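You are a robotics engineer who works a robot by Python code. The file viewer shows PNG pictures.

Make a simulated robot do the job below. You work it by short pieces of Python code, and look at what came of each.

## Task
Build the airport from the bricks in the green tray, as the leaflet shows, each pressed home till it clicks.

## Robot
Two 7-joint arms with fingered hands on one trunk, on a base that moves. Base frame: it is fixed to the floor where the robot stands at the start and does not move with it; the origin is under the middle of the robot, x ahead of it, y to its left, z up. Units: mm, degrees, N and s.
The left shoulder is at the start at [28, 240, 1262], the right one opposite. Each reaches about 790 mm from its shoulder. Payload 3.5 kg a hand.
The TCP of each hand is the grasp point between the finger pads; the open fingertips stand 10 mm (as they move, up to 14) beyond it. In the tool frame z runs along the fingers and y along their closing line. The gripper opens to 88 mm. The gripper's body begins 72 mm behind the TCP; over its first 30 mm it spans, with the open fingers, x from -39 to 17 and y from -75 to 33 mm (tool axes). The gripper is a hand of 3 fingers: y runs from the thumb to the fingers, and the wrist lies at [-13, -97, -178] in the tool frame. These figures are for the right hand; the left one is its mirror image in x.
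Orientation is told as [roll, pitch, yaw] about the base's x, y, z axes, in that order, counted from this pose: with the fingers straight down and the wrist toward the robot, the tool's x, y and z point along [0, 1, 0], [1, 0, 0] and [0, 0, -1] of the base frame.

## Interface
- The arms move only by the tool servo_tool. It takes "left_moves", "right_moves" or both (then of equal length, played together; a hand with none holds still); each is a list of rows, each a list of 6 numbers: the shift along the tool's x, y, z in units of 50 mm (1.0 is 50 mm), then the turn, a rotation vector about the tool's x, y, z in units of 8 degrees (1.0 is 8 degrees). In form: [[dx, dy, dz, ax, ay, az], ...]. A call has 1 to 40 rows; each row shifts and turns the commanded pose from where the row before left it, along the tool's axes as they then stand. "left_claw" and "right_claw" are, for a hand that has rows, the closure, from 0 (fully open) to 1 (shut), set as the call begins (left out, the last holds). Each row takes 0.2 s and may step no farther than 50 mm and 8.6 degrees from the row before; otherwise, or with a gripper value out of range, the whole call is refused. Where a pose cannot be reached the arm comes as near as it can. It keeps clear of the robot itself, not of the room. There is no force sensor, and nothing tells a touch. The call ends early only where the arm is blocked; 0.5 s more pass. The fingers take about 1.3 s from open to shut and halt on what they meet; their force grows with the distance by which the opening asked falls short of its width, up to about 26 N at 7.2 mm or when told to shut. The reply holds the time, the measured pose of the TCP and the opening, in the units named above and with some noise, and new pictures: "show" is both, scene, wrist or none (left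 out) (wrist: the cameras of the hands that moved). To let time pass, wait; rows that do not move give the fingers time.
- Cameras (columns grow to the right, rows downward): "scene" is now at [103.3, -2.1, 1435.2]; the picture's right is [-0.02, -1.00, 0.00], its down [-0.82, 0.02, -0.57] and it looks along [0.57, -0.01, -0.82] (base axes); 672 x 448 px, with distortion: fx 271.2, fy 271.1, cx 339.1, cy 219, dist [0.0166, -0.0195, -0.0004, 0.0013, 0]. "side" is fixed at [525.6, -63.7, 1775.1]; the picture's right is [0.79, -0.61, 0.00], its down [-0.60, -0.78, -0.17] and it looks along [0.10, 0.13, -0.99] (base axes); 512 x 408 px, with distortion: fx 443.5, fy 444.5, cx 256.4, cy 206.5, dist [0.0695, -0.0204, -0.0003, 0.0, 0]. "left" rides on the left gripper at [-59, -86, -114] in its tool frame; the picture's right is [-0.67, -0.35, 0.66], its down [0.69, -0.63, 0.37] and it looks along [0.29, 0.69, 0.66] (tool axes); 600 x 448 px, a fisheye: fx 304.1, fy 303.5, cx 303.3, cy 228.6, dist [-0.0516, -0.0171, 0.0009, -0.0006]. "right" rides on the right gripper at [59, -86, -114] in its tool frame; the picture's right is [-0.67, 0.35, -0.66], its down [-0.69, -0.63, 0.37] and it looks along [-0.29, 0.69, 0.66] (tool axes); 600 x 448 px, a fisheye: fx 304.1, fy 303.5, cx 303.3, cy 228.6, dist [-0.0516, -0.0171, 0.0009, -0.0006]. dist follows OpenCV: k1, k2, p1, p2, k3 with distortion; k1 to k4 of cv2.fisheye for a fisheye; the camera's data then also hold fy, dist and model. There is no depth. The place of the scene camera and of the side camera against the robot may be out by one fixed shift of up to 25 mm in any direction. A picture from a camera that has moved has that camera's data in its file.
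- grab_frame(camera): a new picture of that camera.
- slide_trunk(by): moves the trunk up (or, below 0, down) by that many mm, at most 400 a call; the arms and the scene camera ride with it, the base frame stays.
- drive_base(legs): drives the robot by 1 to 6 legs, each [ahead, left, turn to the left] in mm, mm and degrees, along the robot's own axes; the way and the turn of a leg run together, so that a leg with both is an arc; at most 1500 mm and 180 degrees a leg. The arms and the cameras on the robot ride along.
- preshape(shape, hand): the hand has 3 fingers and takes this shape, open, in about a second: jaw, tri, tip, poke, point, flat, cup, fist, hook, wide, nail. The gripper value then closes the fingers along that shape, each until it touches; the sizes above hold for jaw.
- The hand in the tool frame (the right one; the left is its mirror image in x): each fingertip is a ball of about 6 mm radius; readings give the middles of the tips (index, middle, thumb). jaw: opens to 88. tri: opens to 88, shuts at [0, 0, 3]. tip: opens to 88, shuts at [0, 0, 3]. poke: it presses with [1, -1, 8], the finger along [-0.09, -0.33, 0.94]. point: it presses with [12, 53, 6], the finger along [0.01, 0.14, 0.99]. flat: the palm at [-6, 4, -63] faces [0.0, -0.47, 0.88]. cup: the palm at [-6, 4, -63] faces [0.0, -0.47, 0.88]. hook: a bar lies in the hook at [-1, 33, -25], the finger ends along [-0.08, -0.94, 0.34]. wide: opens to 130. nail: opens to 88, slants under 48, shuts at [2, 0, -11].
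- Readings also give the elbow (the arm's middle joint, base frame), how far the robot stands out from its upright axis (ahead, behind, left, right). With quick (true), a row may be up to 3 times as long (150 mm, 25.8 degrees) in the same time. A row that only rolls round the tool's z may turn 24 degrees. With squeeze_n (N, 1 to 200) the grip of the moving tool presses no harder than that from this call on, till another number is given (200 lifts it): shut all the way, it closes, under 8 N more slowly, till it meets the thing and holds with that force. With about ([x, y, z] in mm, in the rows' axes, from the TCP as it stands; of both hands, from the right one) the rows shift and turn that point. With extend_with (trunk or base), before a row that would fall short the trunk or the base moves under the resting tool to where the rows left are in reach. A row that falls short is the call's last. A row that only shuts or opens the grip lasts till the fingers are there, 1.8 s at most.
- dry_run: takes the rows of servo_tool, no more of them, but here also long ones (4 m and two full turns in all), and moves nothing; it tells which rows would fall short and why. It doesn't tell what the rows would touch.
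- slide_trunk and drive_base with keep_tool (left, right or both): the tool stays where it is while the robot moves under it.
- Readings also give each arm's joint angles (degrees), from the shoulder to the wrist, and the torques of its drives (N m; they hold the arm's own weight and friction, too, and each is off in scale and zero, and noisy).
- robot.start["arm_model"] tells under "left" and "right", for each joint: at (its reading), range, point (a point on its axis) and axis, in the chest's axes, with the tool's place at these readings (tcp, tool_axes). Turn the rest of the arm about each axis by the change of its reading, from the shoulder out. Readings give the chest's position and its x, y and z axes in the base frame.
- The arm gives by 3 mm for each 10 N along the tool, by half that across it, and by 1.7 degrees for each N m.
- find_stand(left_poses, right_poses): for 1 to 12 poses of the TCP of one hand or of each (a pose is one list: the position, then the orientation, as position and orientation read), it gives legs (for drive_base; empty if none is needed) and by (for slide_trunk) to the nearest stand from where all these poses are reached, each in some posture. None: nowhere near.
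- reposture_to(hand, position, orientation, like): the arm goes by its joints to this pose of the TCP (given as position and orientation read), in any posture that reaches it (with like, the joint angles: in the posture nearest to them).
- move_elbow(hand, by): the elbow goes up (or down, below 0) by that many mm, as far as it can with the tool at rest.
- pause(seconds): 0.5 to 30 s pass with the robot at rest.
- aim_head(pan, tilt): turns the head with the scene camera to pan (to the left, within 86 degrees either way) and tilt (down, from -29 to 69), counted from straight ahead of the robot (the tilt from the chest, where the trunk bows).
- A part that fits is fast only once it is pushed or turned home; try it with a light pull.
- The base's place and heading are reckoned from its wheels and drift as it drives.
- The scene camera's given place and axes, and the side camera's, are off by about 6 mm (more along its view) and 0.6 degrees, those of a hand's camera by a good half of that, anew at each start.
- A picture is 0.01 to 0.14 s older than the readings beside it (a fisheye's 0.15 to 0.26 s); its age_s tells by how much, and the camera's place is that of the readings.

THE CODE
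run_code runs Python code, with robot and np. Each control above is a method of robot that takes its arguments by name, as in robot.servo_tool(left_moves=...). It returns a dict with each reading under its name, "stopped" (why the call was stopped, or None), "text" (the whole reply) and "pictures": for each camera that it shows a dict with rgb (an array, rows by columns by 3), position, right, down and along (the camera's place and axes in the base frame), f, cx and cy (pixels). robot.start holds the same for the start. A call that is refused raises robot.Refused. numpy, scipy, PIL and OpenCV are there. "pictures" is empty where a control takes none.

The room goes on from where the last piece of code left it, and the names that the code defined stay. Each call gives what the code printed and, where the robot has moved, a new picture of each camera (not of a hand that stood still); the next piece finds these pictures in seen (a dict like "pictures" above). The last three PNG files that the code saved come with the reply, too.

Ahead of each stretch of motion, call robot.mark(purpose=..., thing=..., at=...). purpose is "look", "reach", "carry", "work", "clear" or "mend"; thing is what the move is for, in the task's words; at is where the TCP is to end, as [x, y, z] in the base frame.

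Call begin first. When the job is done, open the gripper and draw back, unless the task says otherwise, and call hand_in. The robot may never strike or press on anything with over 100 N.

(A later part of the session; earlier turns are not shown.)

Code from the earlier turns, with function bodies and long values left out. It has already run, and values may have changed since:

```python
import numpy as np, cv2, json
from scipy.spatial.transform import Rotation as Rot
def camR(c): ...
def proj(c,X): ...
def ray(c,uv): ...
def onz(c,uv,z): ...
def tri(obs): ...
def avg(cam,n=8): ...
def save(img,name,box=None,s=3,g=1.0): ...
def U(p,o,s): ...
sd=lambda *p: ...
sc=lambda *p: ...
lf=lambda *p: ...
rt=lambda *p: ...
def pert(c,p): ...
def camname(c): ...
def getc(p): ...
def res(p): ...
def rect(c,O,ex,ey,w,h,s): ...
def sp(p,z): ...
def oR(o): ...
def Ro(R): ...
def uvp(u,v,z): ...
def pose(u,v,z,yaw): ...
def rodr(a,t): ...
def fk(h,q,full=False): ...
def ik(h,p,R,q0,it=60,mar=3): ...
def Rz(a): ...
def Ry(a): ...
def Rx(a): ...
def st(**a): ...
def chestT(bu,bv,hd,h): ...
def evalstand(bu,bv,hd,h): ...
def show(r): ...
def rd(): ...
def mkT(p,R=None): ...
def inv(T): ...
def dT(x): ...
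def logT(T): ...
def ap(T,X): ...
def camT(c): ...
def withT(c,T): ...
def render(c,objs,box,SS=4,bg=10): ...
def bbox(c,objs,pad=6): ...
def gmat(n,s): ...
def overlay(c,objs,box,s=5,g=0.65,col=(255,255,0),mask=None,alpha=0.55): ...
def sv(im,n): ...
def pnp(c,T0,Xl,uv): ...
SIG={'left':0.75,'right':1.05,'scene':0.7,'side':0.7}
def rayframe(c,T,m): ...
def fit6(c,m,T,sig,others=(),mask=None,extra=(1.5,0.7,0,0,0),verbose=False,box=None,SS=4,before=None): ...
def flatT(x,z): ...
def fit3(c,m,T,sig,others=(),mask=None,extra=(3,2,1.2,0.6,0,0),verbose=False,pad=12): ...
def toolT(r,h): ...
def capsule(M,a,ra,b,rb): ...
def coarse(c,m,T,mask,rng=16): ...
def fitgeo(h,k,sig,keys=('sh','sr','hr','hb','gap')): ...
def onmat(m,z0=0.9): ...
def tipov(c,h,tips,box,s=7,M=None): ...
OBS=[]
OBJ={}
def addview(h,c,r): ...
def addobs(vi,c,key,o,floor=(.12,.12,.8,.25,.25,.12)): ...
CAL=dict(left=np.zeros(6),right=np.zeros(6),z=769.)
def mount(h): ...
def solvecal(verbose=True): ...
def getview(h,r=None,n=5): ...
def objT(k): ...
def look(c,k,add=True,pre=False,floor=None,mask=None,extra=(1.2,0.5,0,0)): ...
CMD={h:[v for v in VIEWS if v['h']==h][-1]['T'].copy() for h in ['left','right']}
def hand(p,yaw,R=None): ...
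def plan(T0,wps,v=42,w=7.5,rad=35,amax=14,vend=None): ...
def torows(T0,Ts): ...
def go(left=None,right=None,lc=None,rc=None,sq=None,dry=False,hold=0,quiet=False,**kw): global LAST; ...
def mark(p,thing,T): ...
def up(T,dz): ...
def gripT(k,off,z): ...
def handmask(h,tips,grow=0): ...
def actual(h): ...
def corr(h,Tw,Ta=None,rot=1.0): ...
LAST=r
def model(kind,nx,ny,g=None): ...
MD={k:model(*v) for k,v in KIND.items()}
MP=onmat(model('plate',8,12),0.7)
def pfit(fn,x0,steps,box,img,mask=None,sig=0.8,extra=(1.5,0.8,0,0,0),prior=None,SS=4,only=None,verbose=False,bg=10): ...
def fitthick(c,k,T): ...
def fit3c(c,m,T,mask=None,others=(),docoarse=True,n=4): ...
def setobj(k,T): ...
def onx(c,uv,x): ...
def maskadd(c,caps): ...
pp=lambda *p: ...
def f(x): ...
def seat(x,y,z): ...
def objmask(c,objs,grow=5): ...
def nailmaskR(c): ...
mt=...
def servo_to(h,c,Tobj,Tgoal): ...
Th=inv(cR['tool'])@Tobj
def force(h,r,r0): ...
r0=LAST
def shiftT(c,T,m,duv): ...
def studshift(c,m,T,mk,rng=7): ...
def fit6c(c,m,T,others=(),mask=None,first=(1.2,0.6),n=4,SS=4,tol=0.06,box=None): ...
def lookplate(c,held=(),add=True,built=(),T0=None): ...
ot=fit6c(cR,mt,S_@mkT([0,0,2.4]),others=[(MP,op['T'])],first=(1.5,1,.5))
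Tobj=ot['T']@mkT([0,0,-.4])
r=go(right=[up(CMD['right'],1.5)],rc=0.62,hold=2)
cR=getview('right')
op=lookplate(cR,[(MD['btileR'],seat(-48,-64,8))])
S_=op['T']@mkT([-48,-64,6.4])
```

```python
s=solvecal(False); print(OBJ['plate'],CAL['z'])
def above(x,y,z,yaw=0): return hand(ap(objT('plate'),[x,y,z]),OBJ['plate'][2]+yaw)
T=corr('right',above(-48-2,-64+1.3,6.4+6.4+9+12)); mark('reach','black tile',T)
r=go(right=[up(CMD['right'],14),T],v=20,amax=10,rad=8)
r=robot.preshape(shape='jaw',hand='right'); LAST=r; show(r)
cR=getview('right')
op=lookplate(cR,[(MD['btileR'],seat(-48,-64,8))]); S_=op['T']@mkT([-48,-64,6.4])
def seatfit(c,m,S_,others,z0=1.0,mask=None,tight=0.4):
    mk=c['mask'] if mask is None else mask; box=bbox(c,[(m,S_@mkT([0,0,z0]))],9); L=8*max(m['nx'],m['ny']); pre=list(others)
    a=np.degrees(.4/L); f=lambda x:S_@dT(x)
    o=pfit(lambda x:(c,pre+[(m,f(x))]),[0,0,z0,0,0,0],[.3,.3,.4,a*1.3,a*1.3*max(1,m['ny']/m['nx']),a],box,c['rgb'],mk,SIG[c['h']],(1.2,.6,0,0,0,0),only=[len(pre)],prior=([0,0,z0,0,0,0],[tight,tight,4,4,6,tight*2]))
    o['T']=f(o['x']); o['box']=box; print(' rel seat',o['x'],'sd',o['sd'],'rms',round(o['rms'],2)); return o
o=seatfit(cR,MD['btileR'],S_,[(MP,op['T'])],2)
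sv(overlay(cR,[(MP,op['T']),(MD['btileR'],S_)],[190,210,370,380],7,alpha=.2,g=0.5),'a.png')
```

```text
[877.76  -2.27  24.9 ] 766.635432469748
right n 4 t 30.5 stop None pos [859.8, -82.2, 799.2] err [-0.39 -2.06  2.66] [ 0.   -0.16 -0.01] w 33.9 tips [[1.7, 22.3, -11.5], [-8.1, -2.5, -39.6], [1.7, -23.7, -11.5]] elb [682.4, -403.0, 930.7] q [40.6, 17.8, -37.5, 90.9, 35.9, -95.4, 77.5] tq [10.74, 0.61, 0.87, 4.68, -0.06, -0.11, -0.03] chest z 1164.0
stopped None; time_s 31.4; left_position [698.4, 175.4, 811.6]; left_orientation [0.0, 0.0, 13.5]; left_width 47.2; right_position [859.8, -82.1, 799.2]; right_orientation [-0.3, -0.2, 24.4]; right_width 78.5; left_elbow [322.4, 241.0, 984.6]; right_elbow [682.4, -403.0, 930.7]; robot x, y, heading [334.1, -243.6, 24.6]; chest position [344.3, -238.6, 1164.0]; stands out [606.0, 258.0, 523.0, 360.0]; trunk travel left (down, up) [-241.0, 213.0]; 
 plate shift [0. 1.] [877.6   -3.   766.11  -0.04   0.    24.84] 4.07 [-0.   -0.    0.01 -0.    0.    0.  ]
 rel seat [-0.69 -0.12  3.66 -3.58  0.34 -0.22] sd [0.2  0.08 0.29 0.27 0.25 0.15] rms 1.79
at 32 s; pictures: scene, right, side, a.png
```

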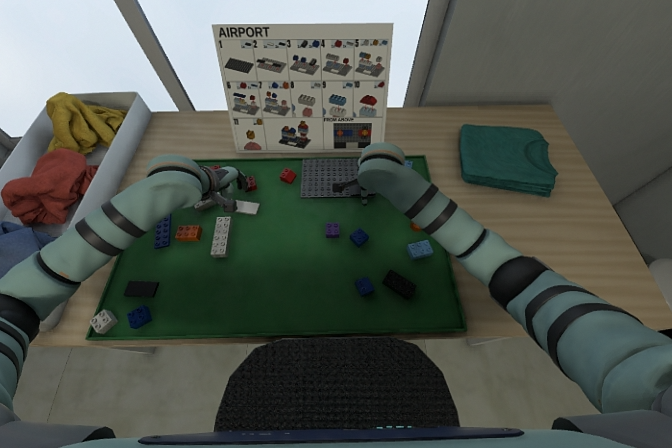

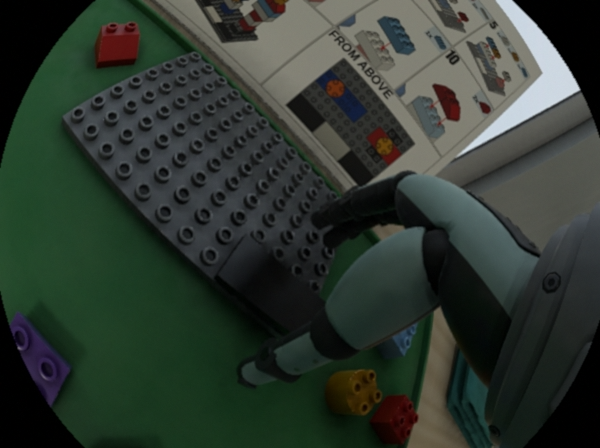

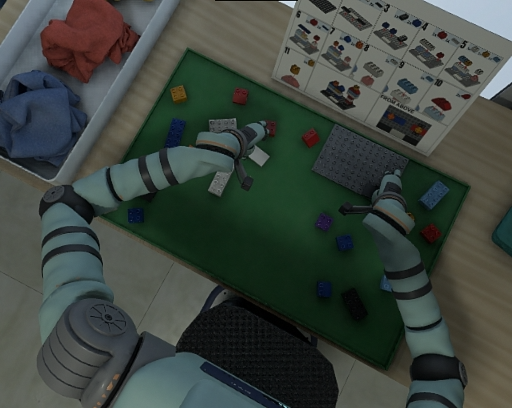

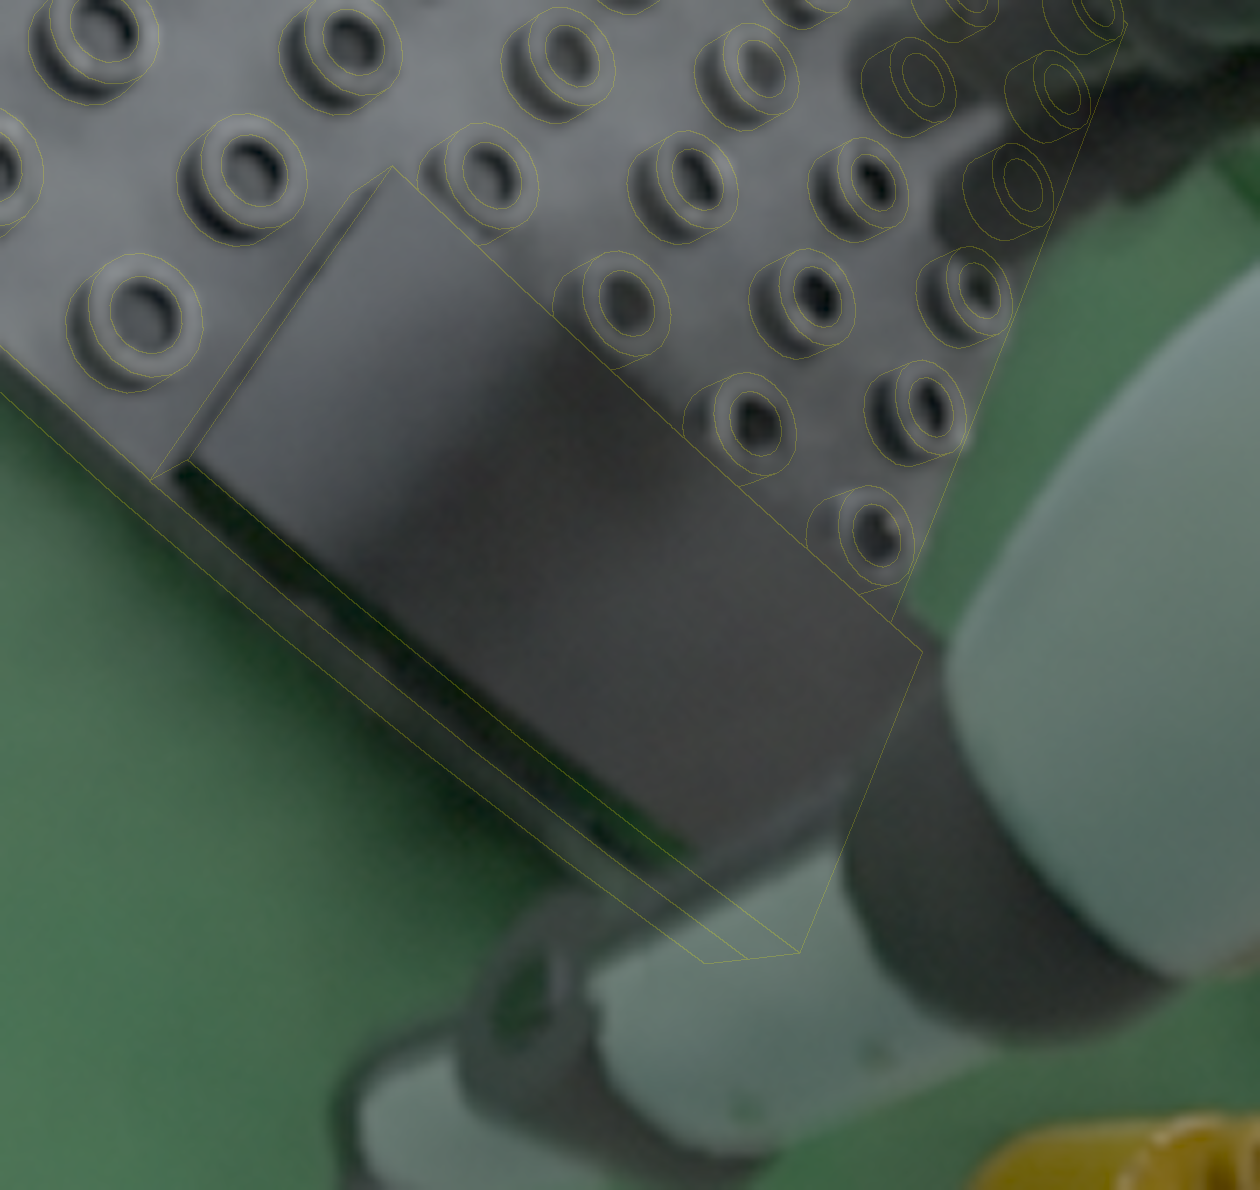

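```python
r0=LAST
def tool_in_plate(c,op): return inv(op['T'])@c['tool']
def relgoal(h,c,op,x,y,z,yaw=0):
    """command that brings the TCP to (x,y,z) of the plate frame, from what picture c shows"""
    return corr(h,op['T']@hand([x,y,z],yaw),Ta=c['tool'])
Tp=relgoal('right',cR,op,-48-1.5,-64-1,6.4+6.4+9)
mark('work','black tile',Tp)
r=go(right=[up(Tp,9)],rc=1.0,sq=200,v=1,amax=1,hold=1); r0=r
r=go(right=[up(Tp,-2.5)],v=4,amax=4,vend=3); print('F',force('right',r,r0))
cR=getview('right'); cR['mask']=handmask('right',LAST['right_fingertips'],2)
op=lookplate(cR,[(MD['btileR'],seat(-48,-64,8))],add=False); S_=op['T']@mkT([-48,-64,6.4])
print('tips rel seat',ap(inv(S_)@cR['tool'],LAST['right_fingertips']))
o=seatfit(cR,MD['btileR'],S_,[(MP,op['T'])],1)
sv(overlay(cR,[(MP,op['T']),(MD['btileR'],S_)],[190,210,370,380],7,alpha=.2,g=0.5),'a.png')
```

```text
right n 4 t 32.9 stop None pos [859.7, -82.3, 798.3] err [-1.24 -1.21  3.48] [ 0.38 -0.03 -0.04] w 52.3 tips [[4.1, 29.6, 3.0], [-9.3, 32.7, 4.0], [-0.5, -32.4, 2.6]] elb [680.1, -406.7, 929.6] q [40.4, 18.3, -37.4, 91.1, 36.3, -94.4, 76.7] tq [11.18, 0.37, 0.77, 4.54, -0.1, -0.05, -0.04] chest z 1164.0
right n 4 t 34.2 stop None pos [860.1, -82.0, 788.7] err [-0.84 -0.91  5.38] [ 0.42 -0.12 -0.04] w 19.3 tips [[4.3, 16.9, 4.1], [-8.9, 16.1, 3.5], [0.5, -16.1, 3.2]] elb [679.1, -407.0, 929.6] q [40.2, 18.1, -38.2, 89.5, 34.8, -92.1, 76.4] tq [8.09, 0.48, -0.17, 2.58, 0.4, -0.3, -0.07] chest z 1165.5
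F [0.52 0.17 5.88]
 plate shift [-2.  0.] [875.91  -2.84 767.26   0.06   0.09  24.53] 4.28 [ 0. -0.  0.  0.  0.  0.]
tips rel seat [[ 17.51   4.29  11.29]
 [ 16.83  -8.92  11.84]
 [-15.45   0.18  12.06]]
 rel seat [-1.05 -0.1   3.7  -3.1   1.3  -0.3 ] sd [0.25 0.1  0.35 0.28 0.31 0.14] rms 1.94
at 34 s; pictures: scene, right, side, a.png
```

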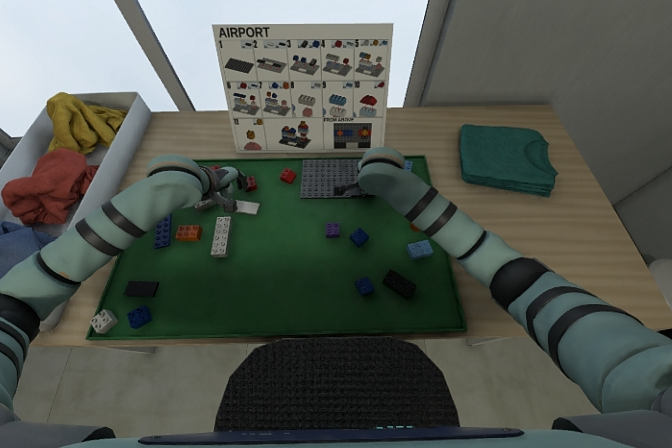

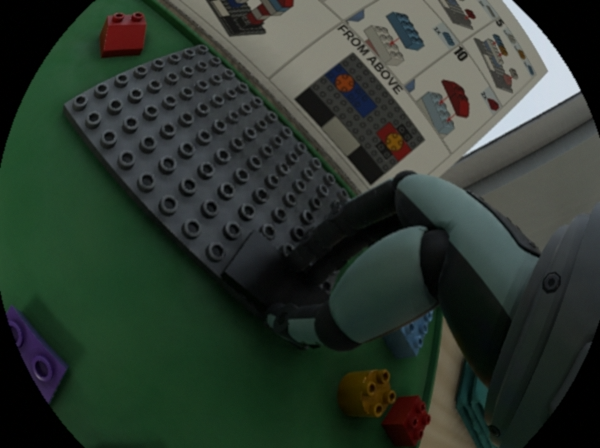

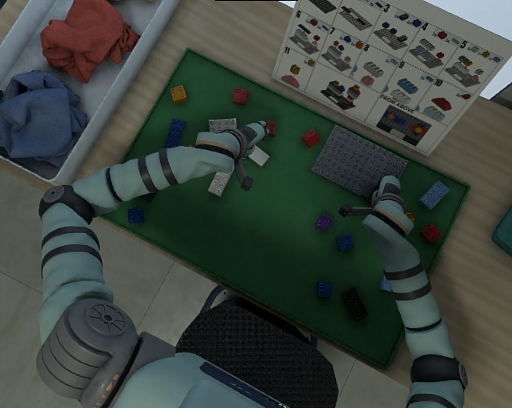

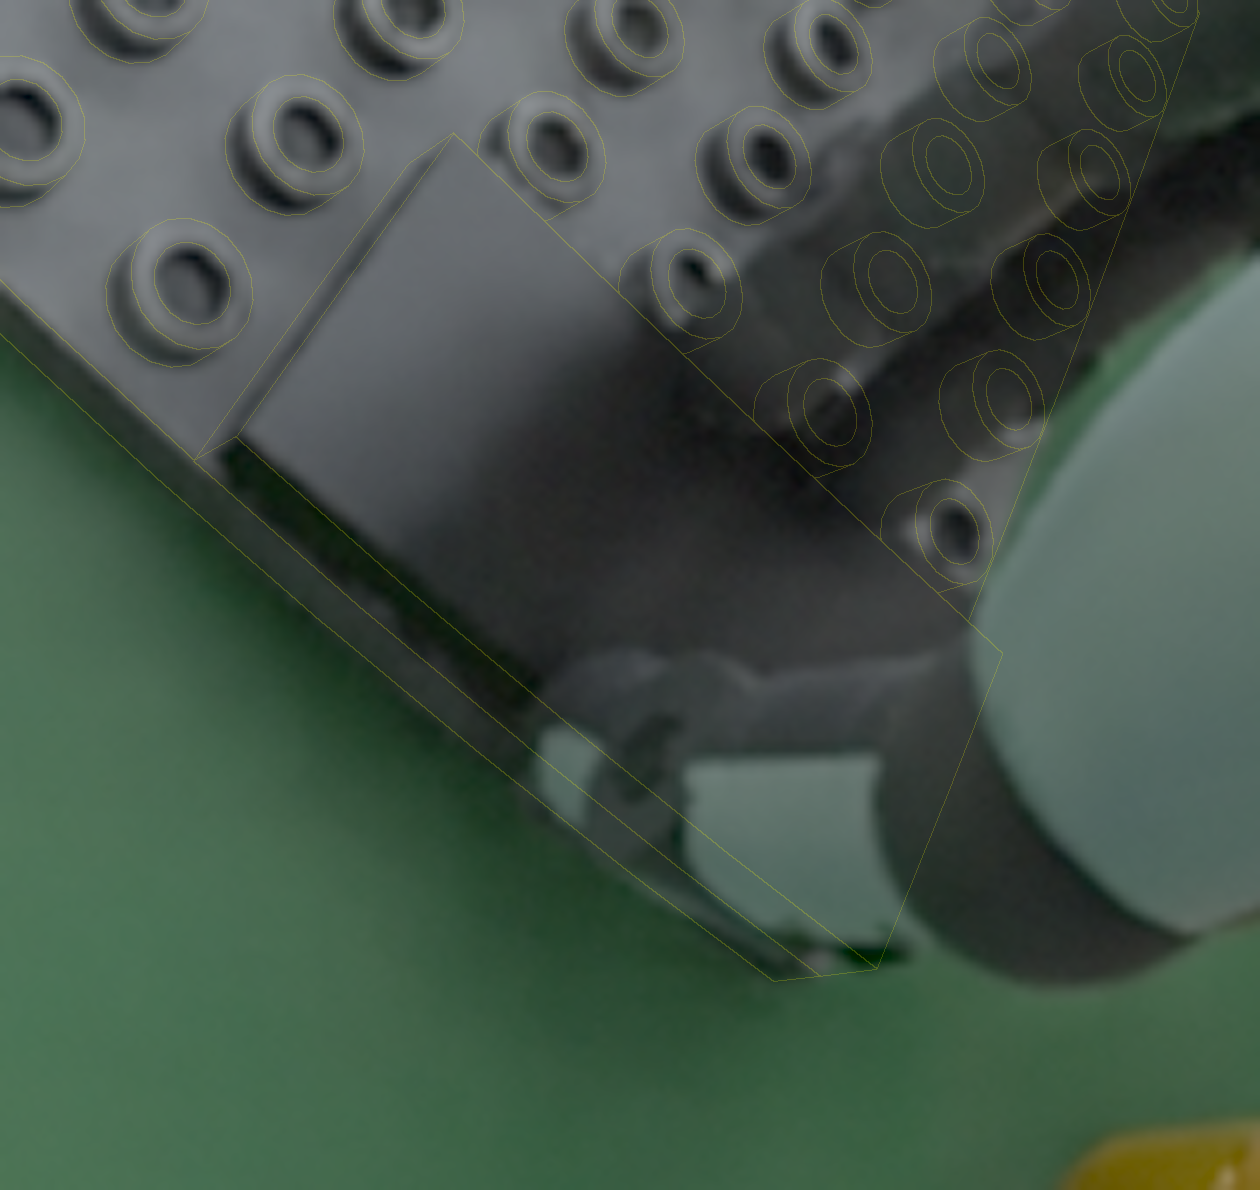

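```python
a=tipov(cR,'right',LAST['right_fingertips'],[240,220,360,360],8,M=mount('right')); sv(a,'a.png')
r=robot.pause(seconds=0.5); LAST=r; print(r['text']); print(force('right',r,r0))
```

```text
time_s: 34.7
left_position: [698.1, 175.3, 811.7]
left_orientation: [0.0, 0.0, 13.4]
left_width: 47.2
left_shape: jaw
left_fingertips: [[-5.2, 29.5, 3.5], [9.4, 30.1, 3.0], [-0.6, -29.2, 3.0]]
left_joint angles: [30.9, 49.8, -35.0, 107.8, 53.6, -75.8, 59.2]
left_joint torques: [9.62, 7.98, 3.64, 4.31, -0.22, 0.36, -0.03]
left_elbow: [322.4, 241.0, 984.6]
right_position: [859.8, -82.4, 788.5]
right_orientation: [0.2, 0.0, 24.9]
right_width: 16.5
right_shape: jaw
right_fingertips: [[5.5, 16.0, 3.5], [-9.0, 16.8, 2.9], [-0.2, -10.1, 1.5]]
right_joint angles: [40.2, 18.1, -38.2, 89.5, 34.9, -92.1, 76.4]
right_joint torques: [8.9, 0.51, -0.02, 3.44, 0.36, -0.18, -0.11]
right_elbow: [679.1, -407.0, 929.6]
trunk travel left (down, up): [-241.0, 213.0]
robot x, y, heading: [334.1, -243.6, 24.6]
stands out: [592.0, 258.0, 523.0, 362.0]
chest position: [344.7, -240.8, 1165.4]
chest axes: [[0.9007, 0.4165, -0.1232], [-0.4198, 0.9076, -0.0008], [0.1115, 0.0525, 0.9924]]
head pan, tilt: [-1.2, 53.2]
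[ 1.2  -0.02  3.66]
at 35 s; pictures: scene, side, a.png
```

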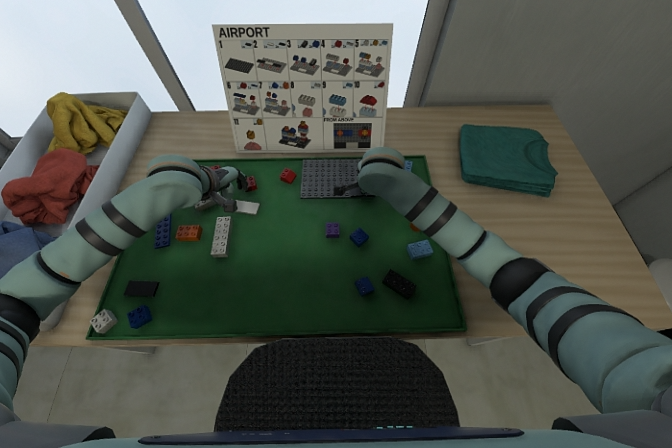

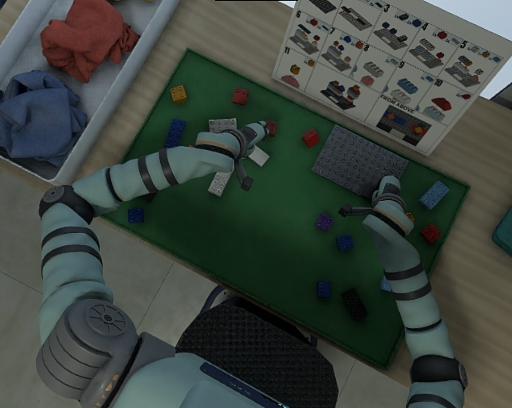

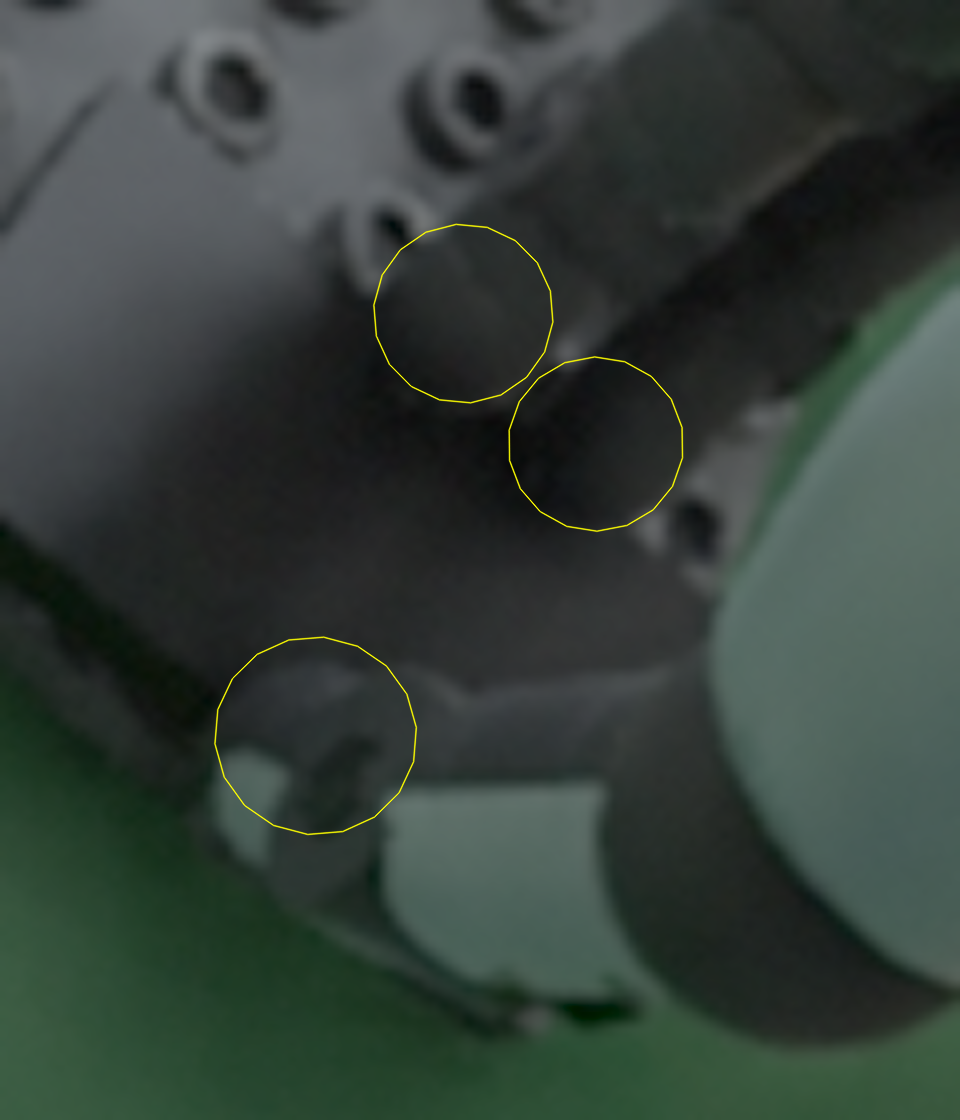

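```python
mark('mend','black tile',up(Tp,9))
r=go(right=[up(CMD['right'],2)],rc=0.6)
r=go(right=[up(Tp,9)],v=6,amax=6)
r=go(right=[CMD['right']],rc=1.0); r0=r
cR=getview('right'); cR['mask']=handmask('right',LAST['right_fingertips'],2)
op=lookplate(cR,[(MD['btileR'],seat(-48,-64,8))]); S_=op['T']@mkT([-48,-64,6.4])
print('tips rel seat',ap(inv(S_)@cR['tool'],LAST['right_fingertips']))
o=seatfit(cR,MD['btileR'],S_,[(MP,op['T'])],3)
sv(overlay(cR,[(MP,op['T']),(MD['btileR'],S_)],[190,210,370,380],7,alpha=.2,g=0.5),'a.png')
```

```text
right n 1 t 35.8 stop None pos [859.4, -82.1, 789.3] err [-1.54 -1.01  3.98] [ 0.25  0.02 -0.04] w 29.7 tips [[4.7, 23.0, 3.1], [-8.9, 22.8, 3.3], [-0.4, -21.7, 1.5]] elb [677.9, -406.8, 932.0] q [40.2, 18.2, -38.0, 89.8, 35.2, -92.5, 76.4] tq [9.72, 0.13, 0.35, 3.62, -0.01, -0.09, -0.07] chest z 1165.5
right n 3 t 36.7 stop None pos [859.4, -82.7, 795.7] err [-1.54 -1.61  0.88] [ 0.29 -0.07 -0.04] w 35.2 tips [[5.1, 23.3, 3.1], [-8.9, 22.8, 3.3], [-0.3, -24.8, 1.5]] elb [678.8, -404.3, 928.8] q [40.3, 18.1, -37.2, 91.1, 36.0, -94.4, 76.6] tq [11.41, 0.11, 0.81, 4.23, -0.1, -0.04, -0.04] chest z 1165.4
right n 1 t 38.6 stop None pos [859.5, -82.7, 795.5] err [-1.44 -1.61  0.68] [ 0.29 -0.07 -0.04] w 0.0 tips [[5.3, 3.3, 3.0], [-9.2, 2.1, 2.8], [0.2, -5.8, 2.5]] elb [678.8, -404.3, 928.8] q [40.3, 18.1, -37.2, 91.0, 36.1, -94.4, 76.6] tq [11.09, 0.48, 0.75, 4.46, -0.12, -0.04, -0.04] chest z 1165.4
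 plate shift [-2. -7.] [878.57   3.61 766.1    0.16   0.44  26.21] 11.73 [ 0.07  0.01  0.26 -0.02 -0.02 -0.  ]
tips rel seat [[ -3.66   1.06  21.47]
 [ -5.16 -13.41  21.67]
 [-12.87  -3.85  21.91]]
 rel seat [ 0.1   0.28  0.33  1.79  1.02 -0.46] sd [0.38 0.3  0.71 1.32 1.29 0.68] rms 8.54
at 39 s; pictures: scene, right, side, a.png
```

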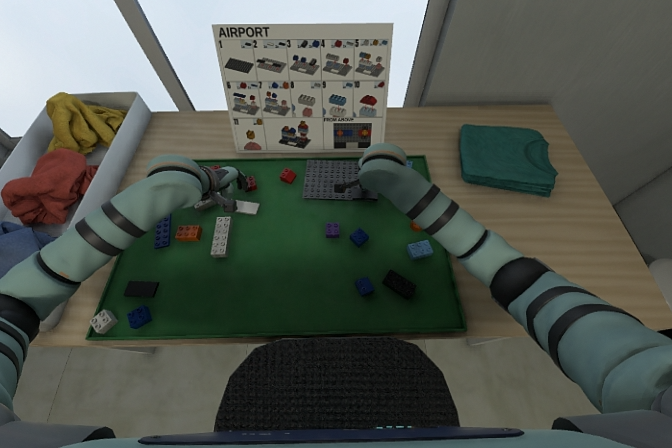

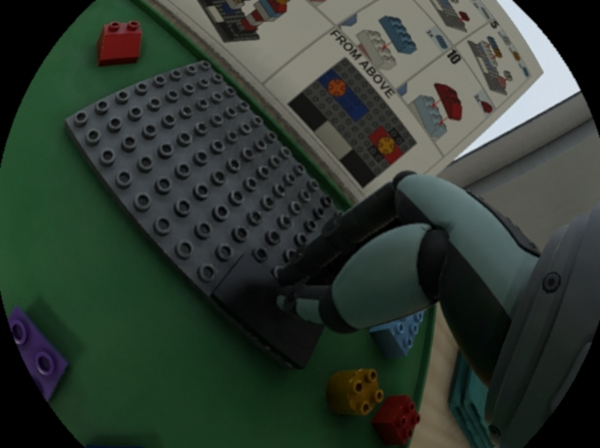

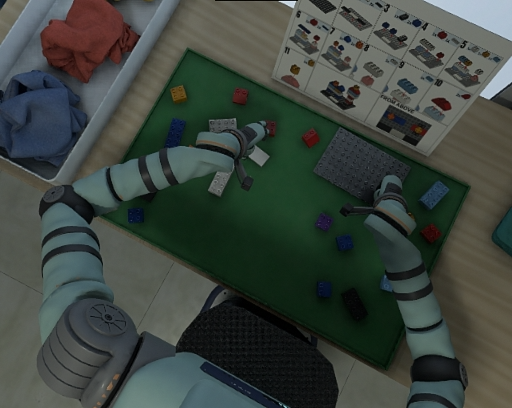

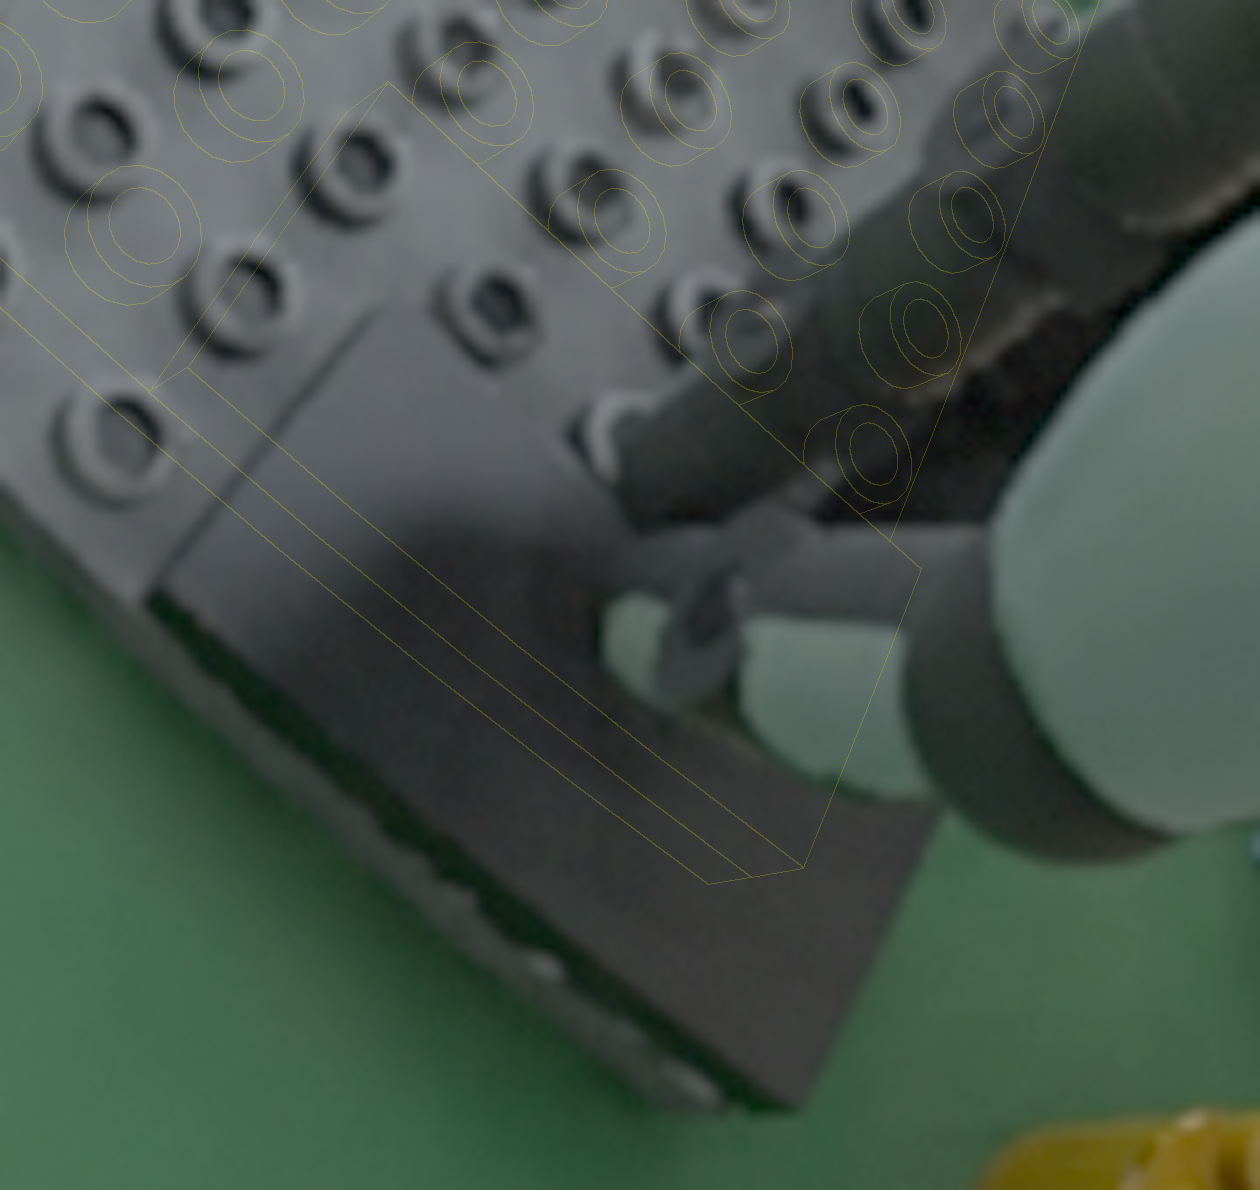

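```python
OBS.pop()
from scipy.ndimage import map_coordinates
def platesearch(c,T0,mk,rng=14,arng=5):
    g=np.sqrt(np.array(c['rgb'],np.float32).mean(2)); g=(cv2.GaussianBlur(g,(0,0),1)-cv2.GaussianBlur(g,(0,0),5))*mk
    im=np.array(c['rgb'],np.float32); gch=(im[...,1]-np.maximum(im[...,0],im[...,2]))/(im.sum(2)+10); Gr=cv2.GaussianBlur(np.clip((gch-0.05)/0.04,-1,1).astype(np.float32),(0,0),1)*mk
    st=MP['st']; cp=ap(inv(T0),c['position']); d=cp-st; d[:,2]=0; d/=np.linalg.norm(d,axis=1)[:,None]
    P=np.vstack([st+[0,0,4.3]-d*1.0,st+d*4.65+[0,0,1.8],st+[0,0,4.3]+d*3.8,st+[8,8,0]*np.sign(-st)*[1,1,0]]); w=np.repeat([-1,-1,1,.7],len(st))
    e=np.linspace(-1,1,25); E=lambda a:np.vstack([np.c_[e*60,0*e+96+a,0*e+3],np.c_[e*60,0*e-96-a,0*e+3],np.c_[0*e-64-a,e*92,0*e+3]])
    def score(x):
        T=T0@dT([x[0],x[1],0,0,0,x[2]]); sm=lambda I,X:map_coordinates(I,proj(c,ap(T,X))[:,::-1].T,order=1)
        return (sm(g,P)*w).sum()+0.5*(sm(Gr,E(4)).sum()-sm(Gr,E(-3)).sum())
    cand=[(a,b,y) for a in np.arange(-rng,rng+.1,2) for b in np.arange(-rng,rng+.1,2) for y in np.arange(-arng,arng+.1,1)]
    x=np.array(max(cand,key=score))
    x=np.array(max([x+[a,b,y] for a in np.arange(-1.5,1.6,.5) for b in np.arange(-1.5,1.6,.5) for y in np.arange(-.75,.8,.25)],key=score))
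    return T0@dT([x[0],x[1],0,0,0,x[2]]),x
def lookplate(c,held=(),add=True,built=(),rng=4,arng=2):
    T=objT('plate'); bl=lambda T:[(m,T@L) for m,L in built]
    mk=c['mask']&objmask(c,list(held)+bl(T),7) if (len(held) or len(built)) else c['mask']
    T,x=platesearch(c,T,mk,rng,arng)
    mk=c['mask']&objmask(c,list(held)+bl(T),6) if (len(held) or len(built)) else c['mask']
    o=fit6c(c,MP,T,mask=mk,first=(1.0,0.5),SS=3,tol=0.04)
    dl=logT(inv(objT('plate'))@o['T'])
    if o['rms']<6.5 and (np.hypot(*dl[:2])>2.6 or abs(dl[5])>0.6): print(' PLATE MOVED',dl); setobj('plate',o['T'])
    if add and o['rms']<6.5: addobs(c['vi'],c,'plate',o,(.1,.1,.4,.15,.15,.08))
    print(' plate search',x,logT(o['T']),'rms',round(o['rms'],2)); return o
BUILT=[(MD['btileR'],mkT([-48,-64,7.4]))]
op=lookplate(cR,built=BUILT,rng=14,arng=5); S_=op['T']@mkT([-48,-64,6.4])
print('tips rel seat',ap(inv(S_)@cR['tool'],LAST['right_fingertips']))
o=seatfit(cR,MD['btileR'],S_,[(MP,op['T'])],3)
sv(overlay(cR,[(MP,op['T']),(MD['btileR'],S_)],[190,220,370,390],7,alpha=.2,g=0.5),'a.png')
```

```text
PLATE MOVED [-7.95 -8.22 -0.62  0.   -0.06 -3.82]
 plate search [-8.5  -8.   -3.75] [874.   -13.08 766.02   0.01  -0.06  21.08] rms 4.16
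tips rel seat [[12.66 10.52 21.67]
 [12.46 -4.03 21.81]
 [ 3.93  4.81 22.15]]
 rel seat [ 0.64 -0.59  0.93 -2.98 -1.98  0.02] sd [0.11 0.08 0.18 0.29 0.26 0.13] rms 1.8
at 39 s; pictures: a.png
```

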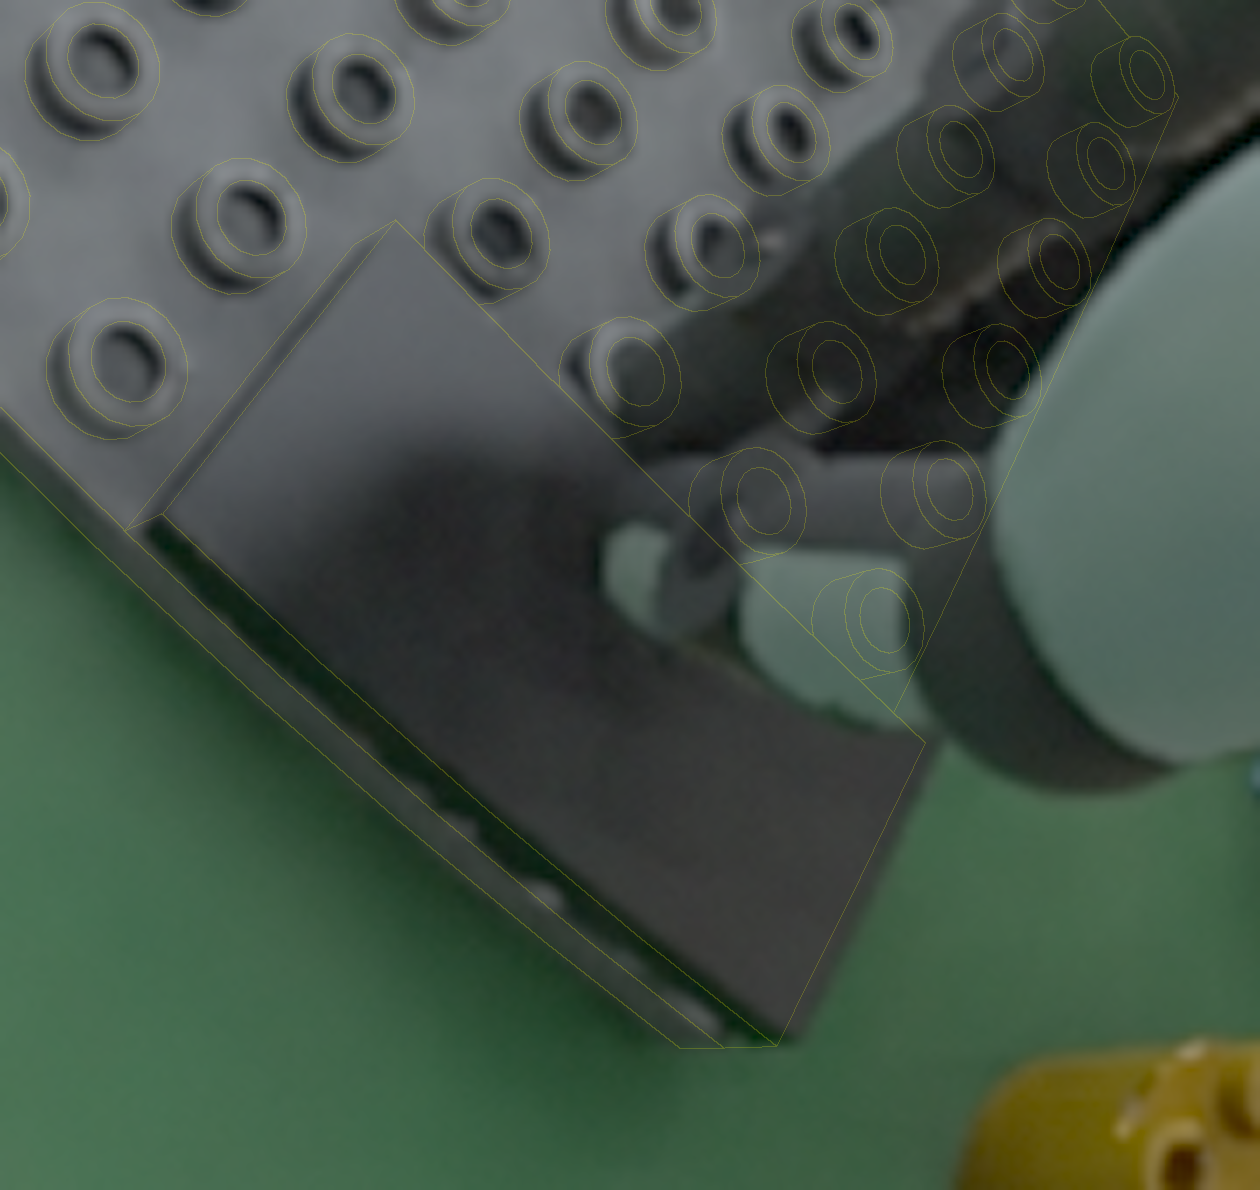

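```python
Tp=relgoal('right',cR,op,-48,-64-3,6.4+6.4+8.8)
mark('work','black tile',up(Tp,-6))
r=go(right=[up(Tp,6),up(Tp,-6)],v=6,amax=6,vend=3,rad=3); print('F',force('right',r,r0))
cR=getview('right'); cR['mask']=handmask('right',LAST['right_fingertips'],2)
op=lookplate(cR,built=BUILT,add=False); S_=op['T']@mkT([-48,-64,6.4])
print('tips rel seat',ap(inv(S_)@cR['tool'],LAST['right_fingertips']))
o=seatfit(cR,MD['btileR'],S_,[(MP,op['T'])],1)
sv(overlay(cR,[(MP,op['T']),(MD['btileR'],S_)],[190,210,370,380],7,alpha=.2,g=0.5),'a.png')
```

```text
right n 6 t 40.3 stop None pos [854.0, -93.2, 782.9] err [-0.75 -1.15  3.54] [0.33 0.19 0.18] w 0.0 tips [[3.2, -18.8, -9.1], [-7.5, -10.3, -3.4], [-0.7, 21.1, -10.3]] elb [671.1, -412.4, 925.5] q [38.2, 18.1, -38.1, 91.6, 33.7, -95.3, 80.8] tq [9.22, 0.04, 0.14, 3.69, 0.17, -0.04, -0.05] chest z 1165.4
F [ 0.3  -0.48  3.04]
 plate search [-0.5  0.   0. ] [874.1  -13.07 766.18  -0.01   0.03  21.04] rms 4.28
tips rel seat [[-18.56   0.56  19.85]
 [-10.02 -10.09  14.1 ]
 [ 21.36  -3.17  20.93]]
 rel seat [-0.22 -0.15  2.06 -2.4  -0.71  0.07] sd [0.23 0.09 0.34 0.35 0.23 0.16] rms 2.21
at 40 s; pictures: scene, right, side, a.png
```

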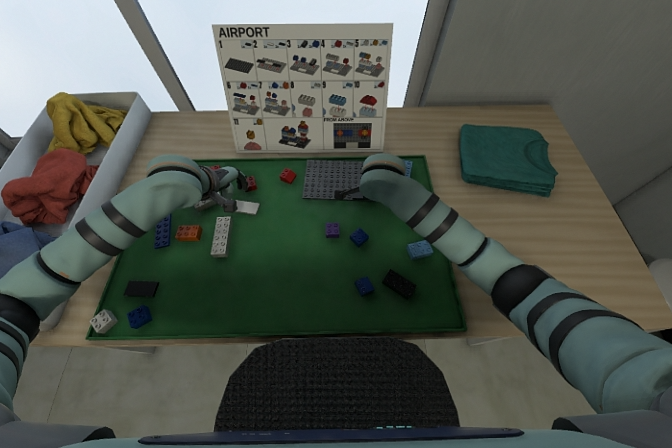

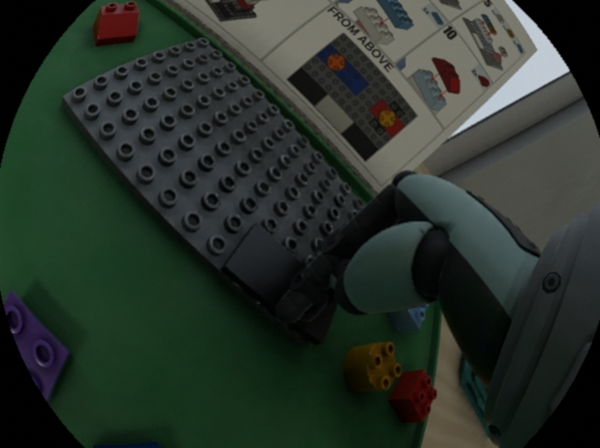

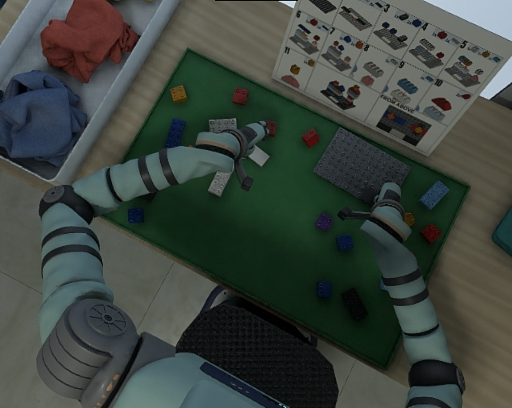

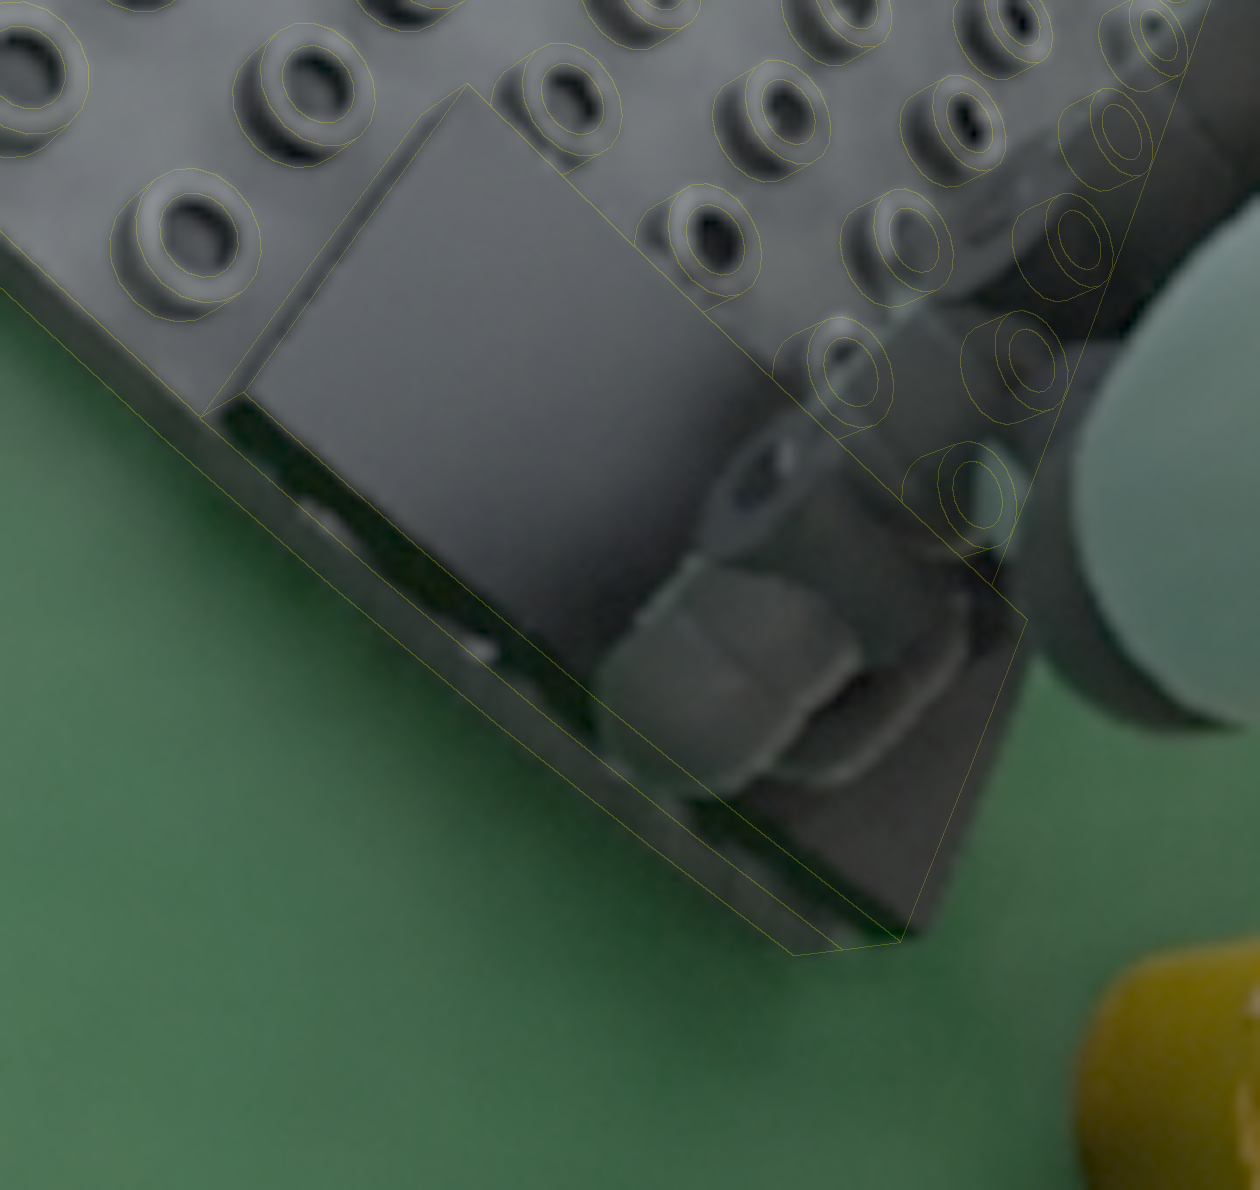

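```python
mark('mend','black tile',up(Tp,12))
r=go(right=[up(Tp,12)],v=12,amax=10)
r=go(right=[CMD['right']],rc=0.92,hold=2); r0=r
cR=getview('right'); cR['mask']=handmask('right',LAST['right_fingertips'],2)
op=lookplate(cR,built=BUILT); S_=op['T']@mkT([-48,-64,6.4])
print('tips rel seat',ap(inv(S_)@cR['tool'],LAST['right_fingertips']))
o=seatfit(cR,MD['btileR'],S_,[(MP,op['T'])],2)
sv(overlay(cR,[(MP,op['T']),(MD['btileR'],S_)],[190,210,370,380],7,alpha=.2,g=0.5),'a.png')
```

```text
right n 3 t 41.4 stop None pos [851.7, -93.5, 800.1] err [-3.05 -1.45  2.74] [0.33 0.19 0.18] w 0.0 tips [[2.5, -15.5, -5.3], [-8.0, -6.8, -1.4], [-0.1, 19.6, -8.3]] elb [672.6, -410.1, 925.3] q [38.5, 17.8, -36.4, 93.9, 35.5, -99.0, 81.0] tq [11.18, -0.04, 0.63, 4.53, -0.14, 0.01, -0.04] chest z 1165.3
right n 3 t 47.0 stop None pos [851.6, -93.4, 800.1] err [-3.15 -1.35  2.74] [0.33 0.19 0.18] w 1.6 tips [[4.1, -3.8, -2.3], [-7.5, -7.2, -5.6], [-2.4, 15.6, -9.4]] elb [672.6, -410.1, 925.3] q [38.5, 17.8, -36.5, 93.9, 35.5, -99.0, 81.0] tq [10.77, 0.42, 0.69, 4.54, -0.19, -0.1, -0.04] chest z 1165.3
 plate search [0. 0. 0.] [873.42 -13.23 767.21  -0.02  -0.02  21.04] rms 4.2
tips rel seat [[ -3.62   1.2   29.01]
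 [ -6.96 -10.43  32.29]
 [ 15.83  -5.23  36.03]]
 rel seat [ 0.43 -0.4   1.38 -2.89 -1.76  0.06] sd [0.14 0.09 0.2  0.32 0.21 0.14] rms 1.67
at 47 s; pictures: scene, right, side, a.png
```

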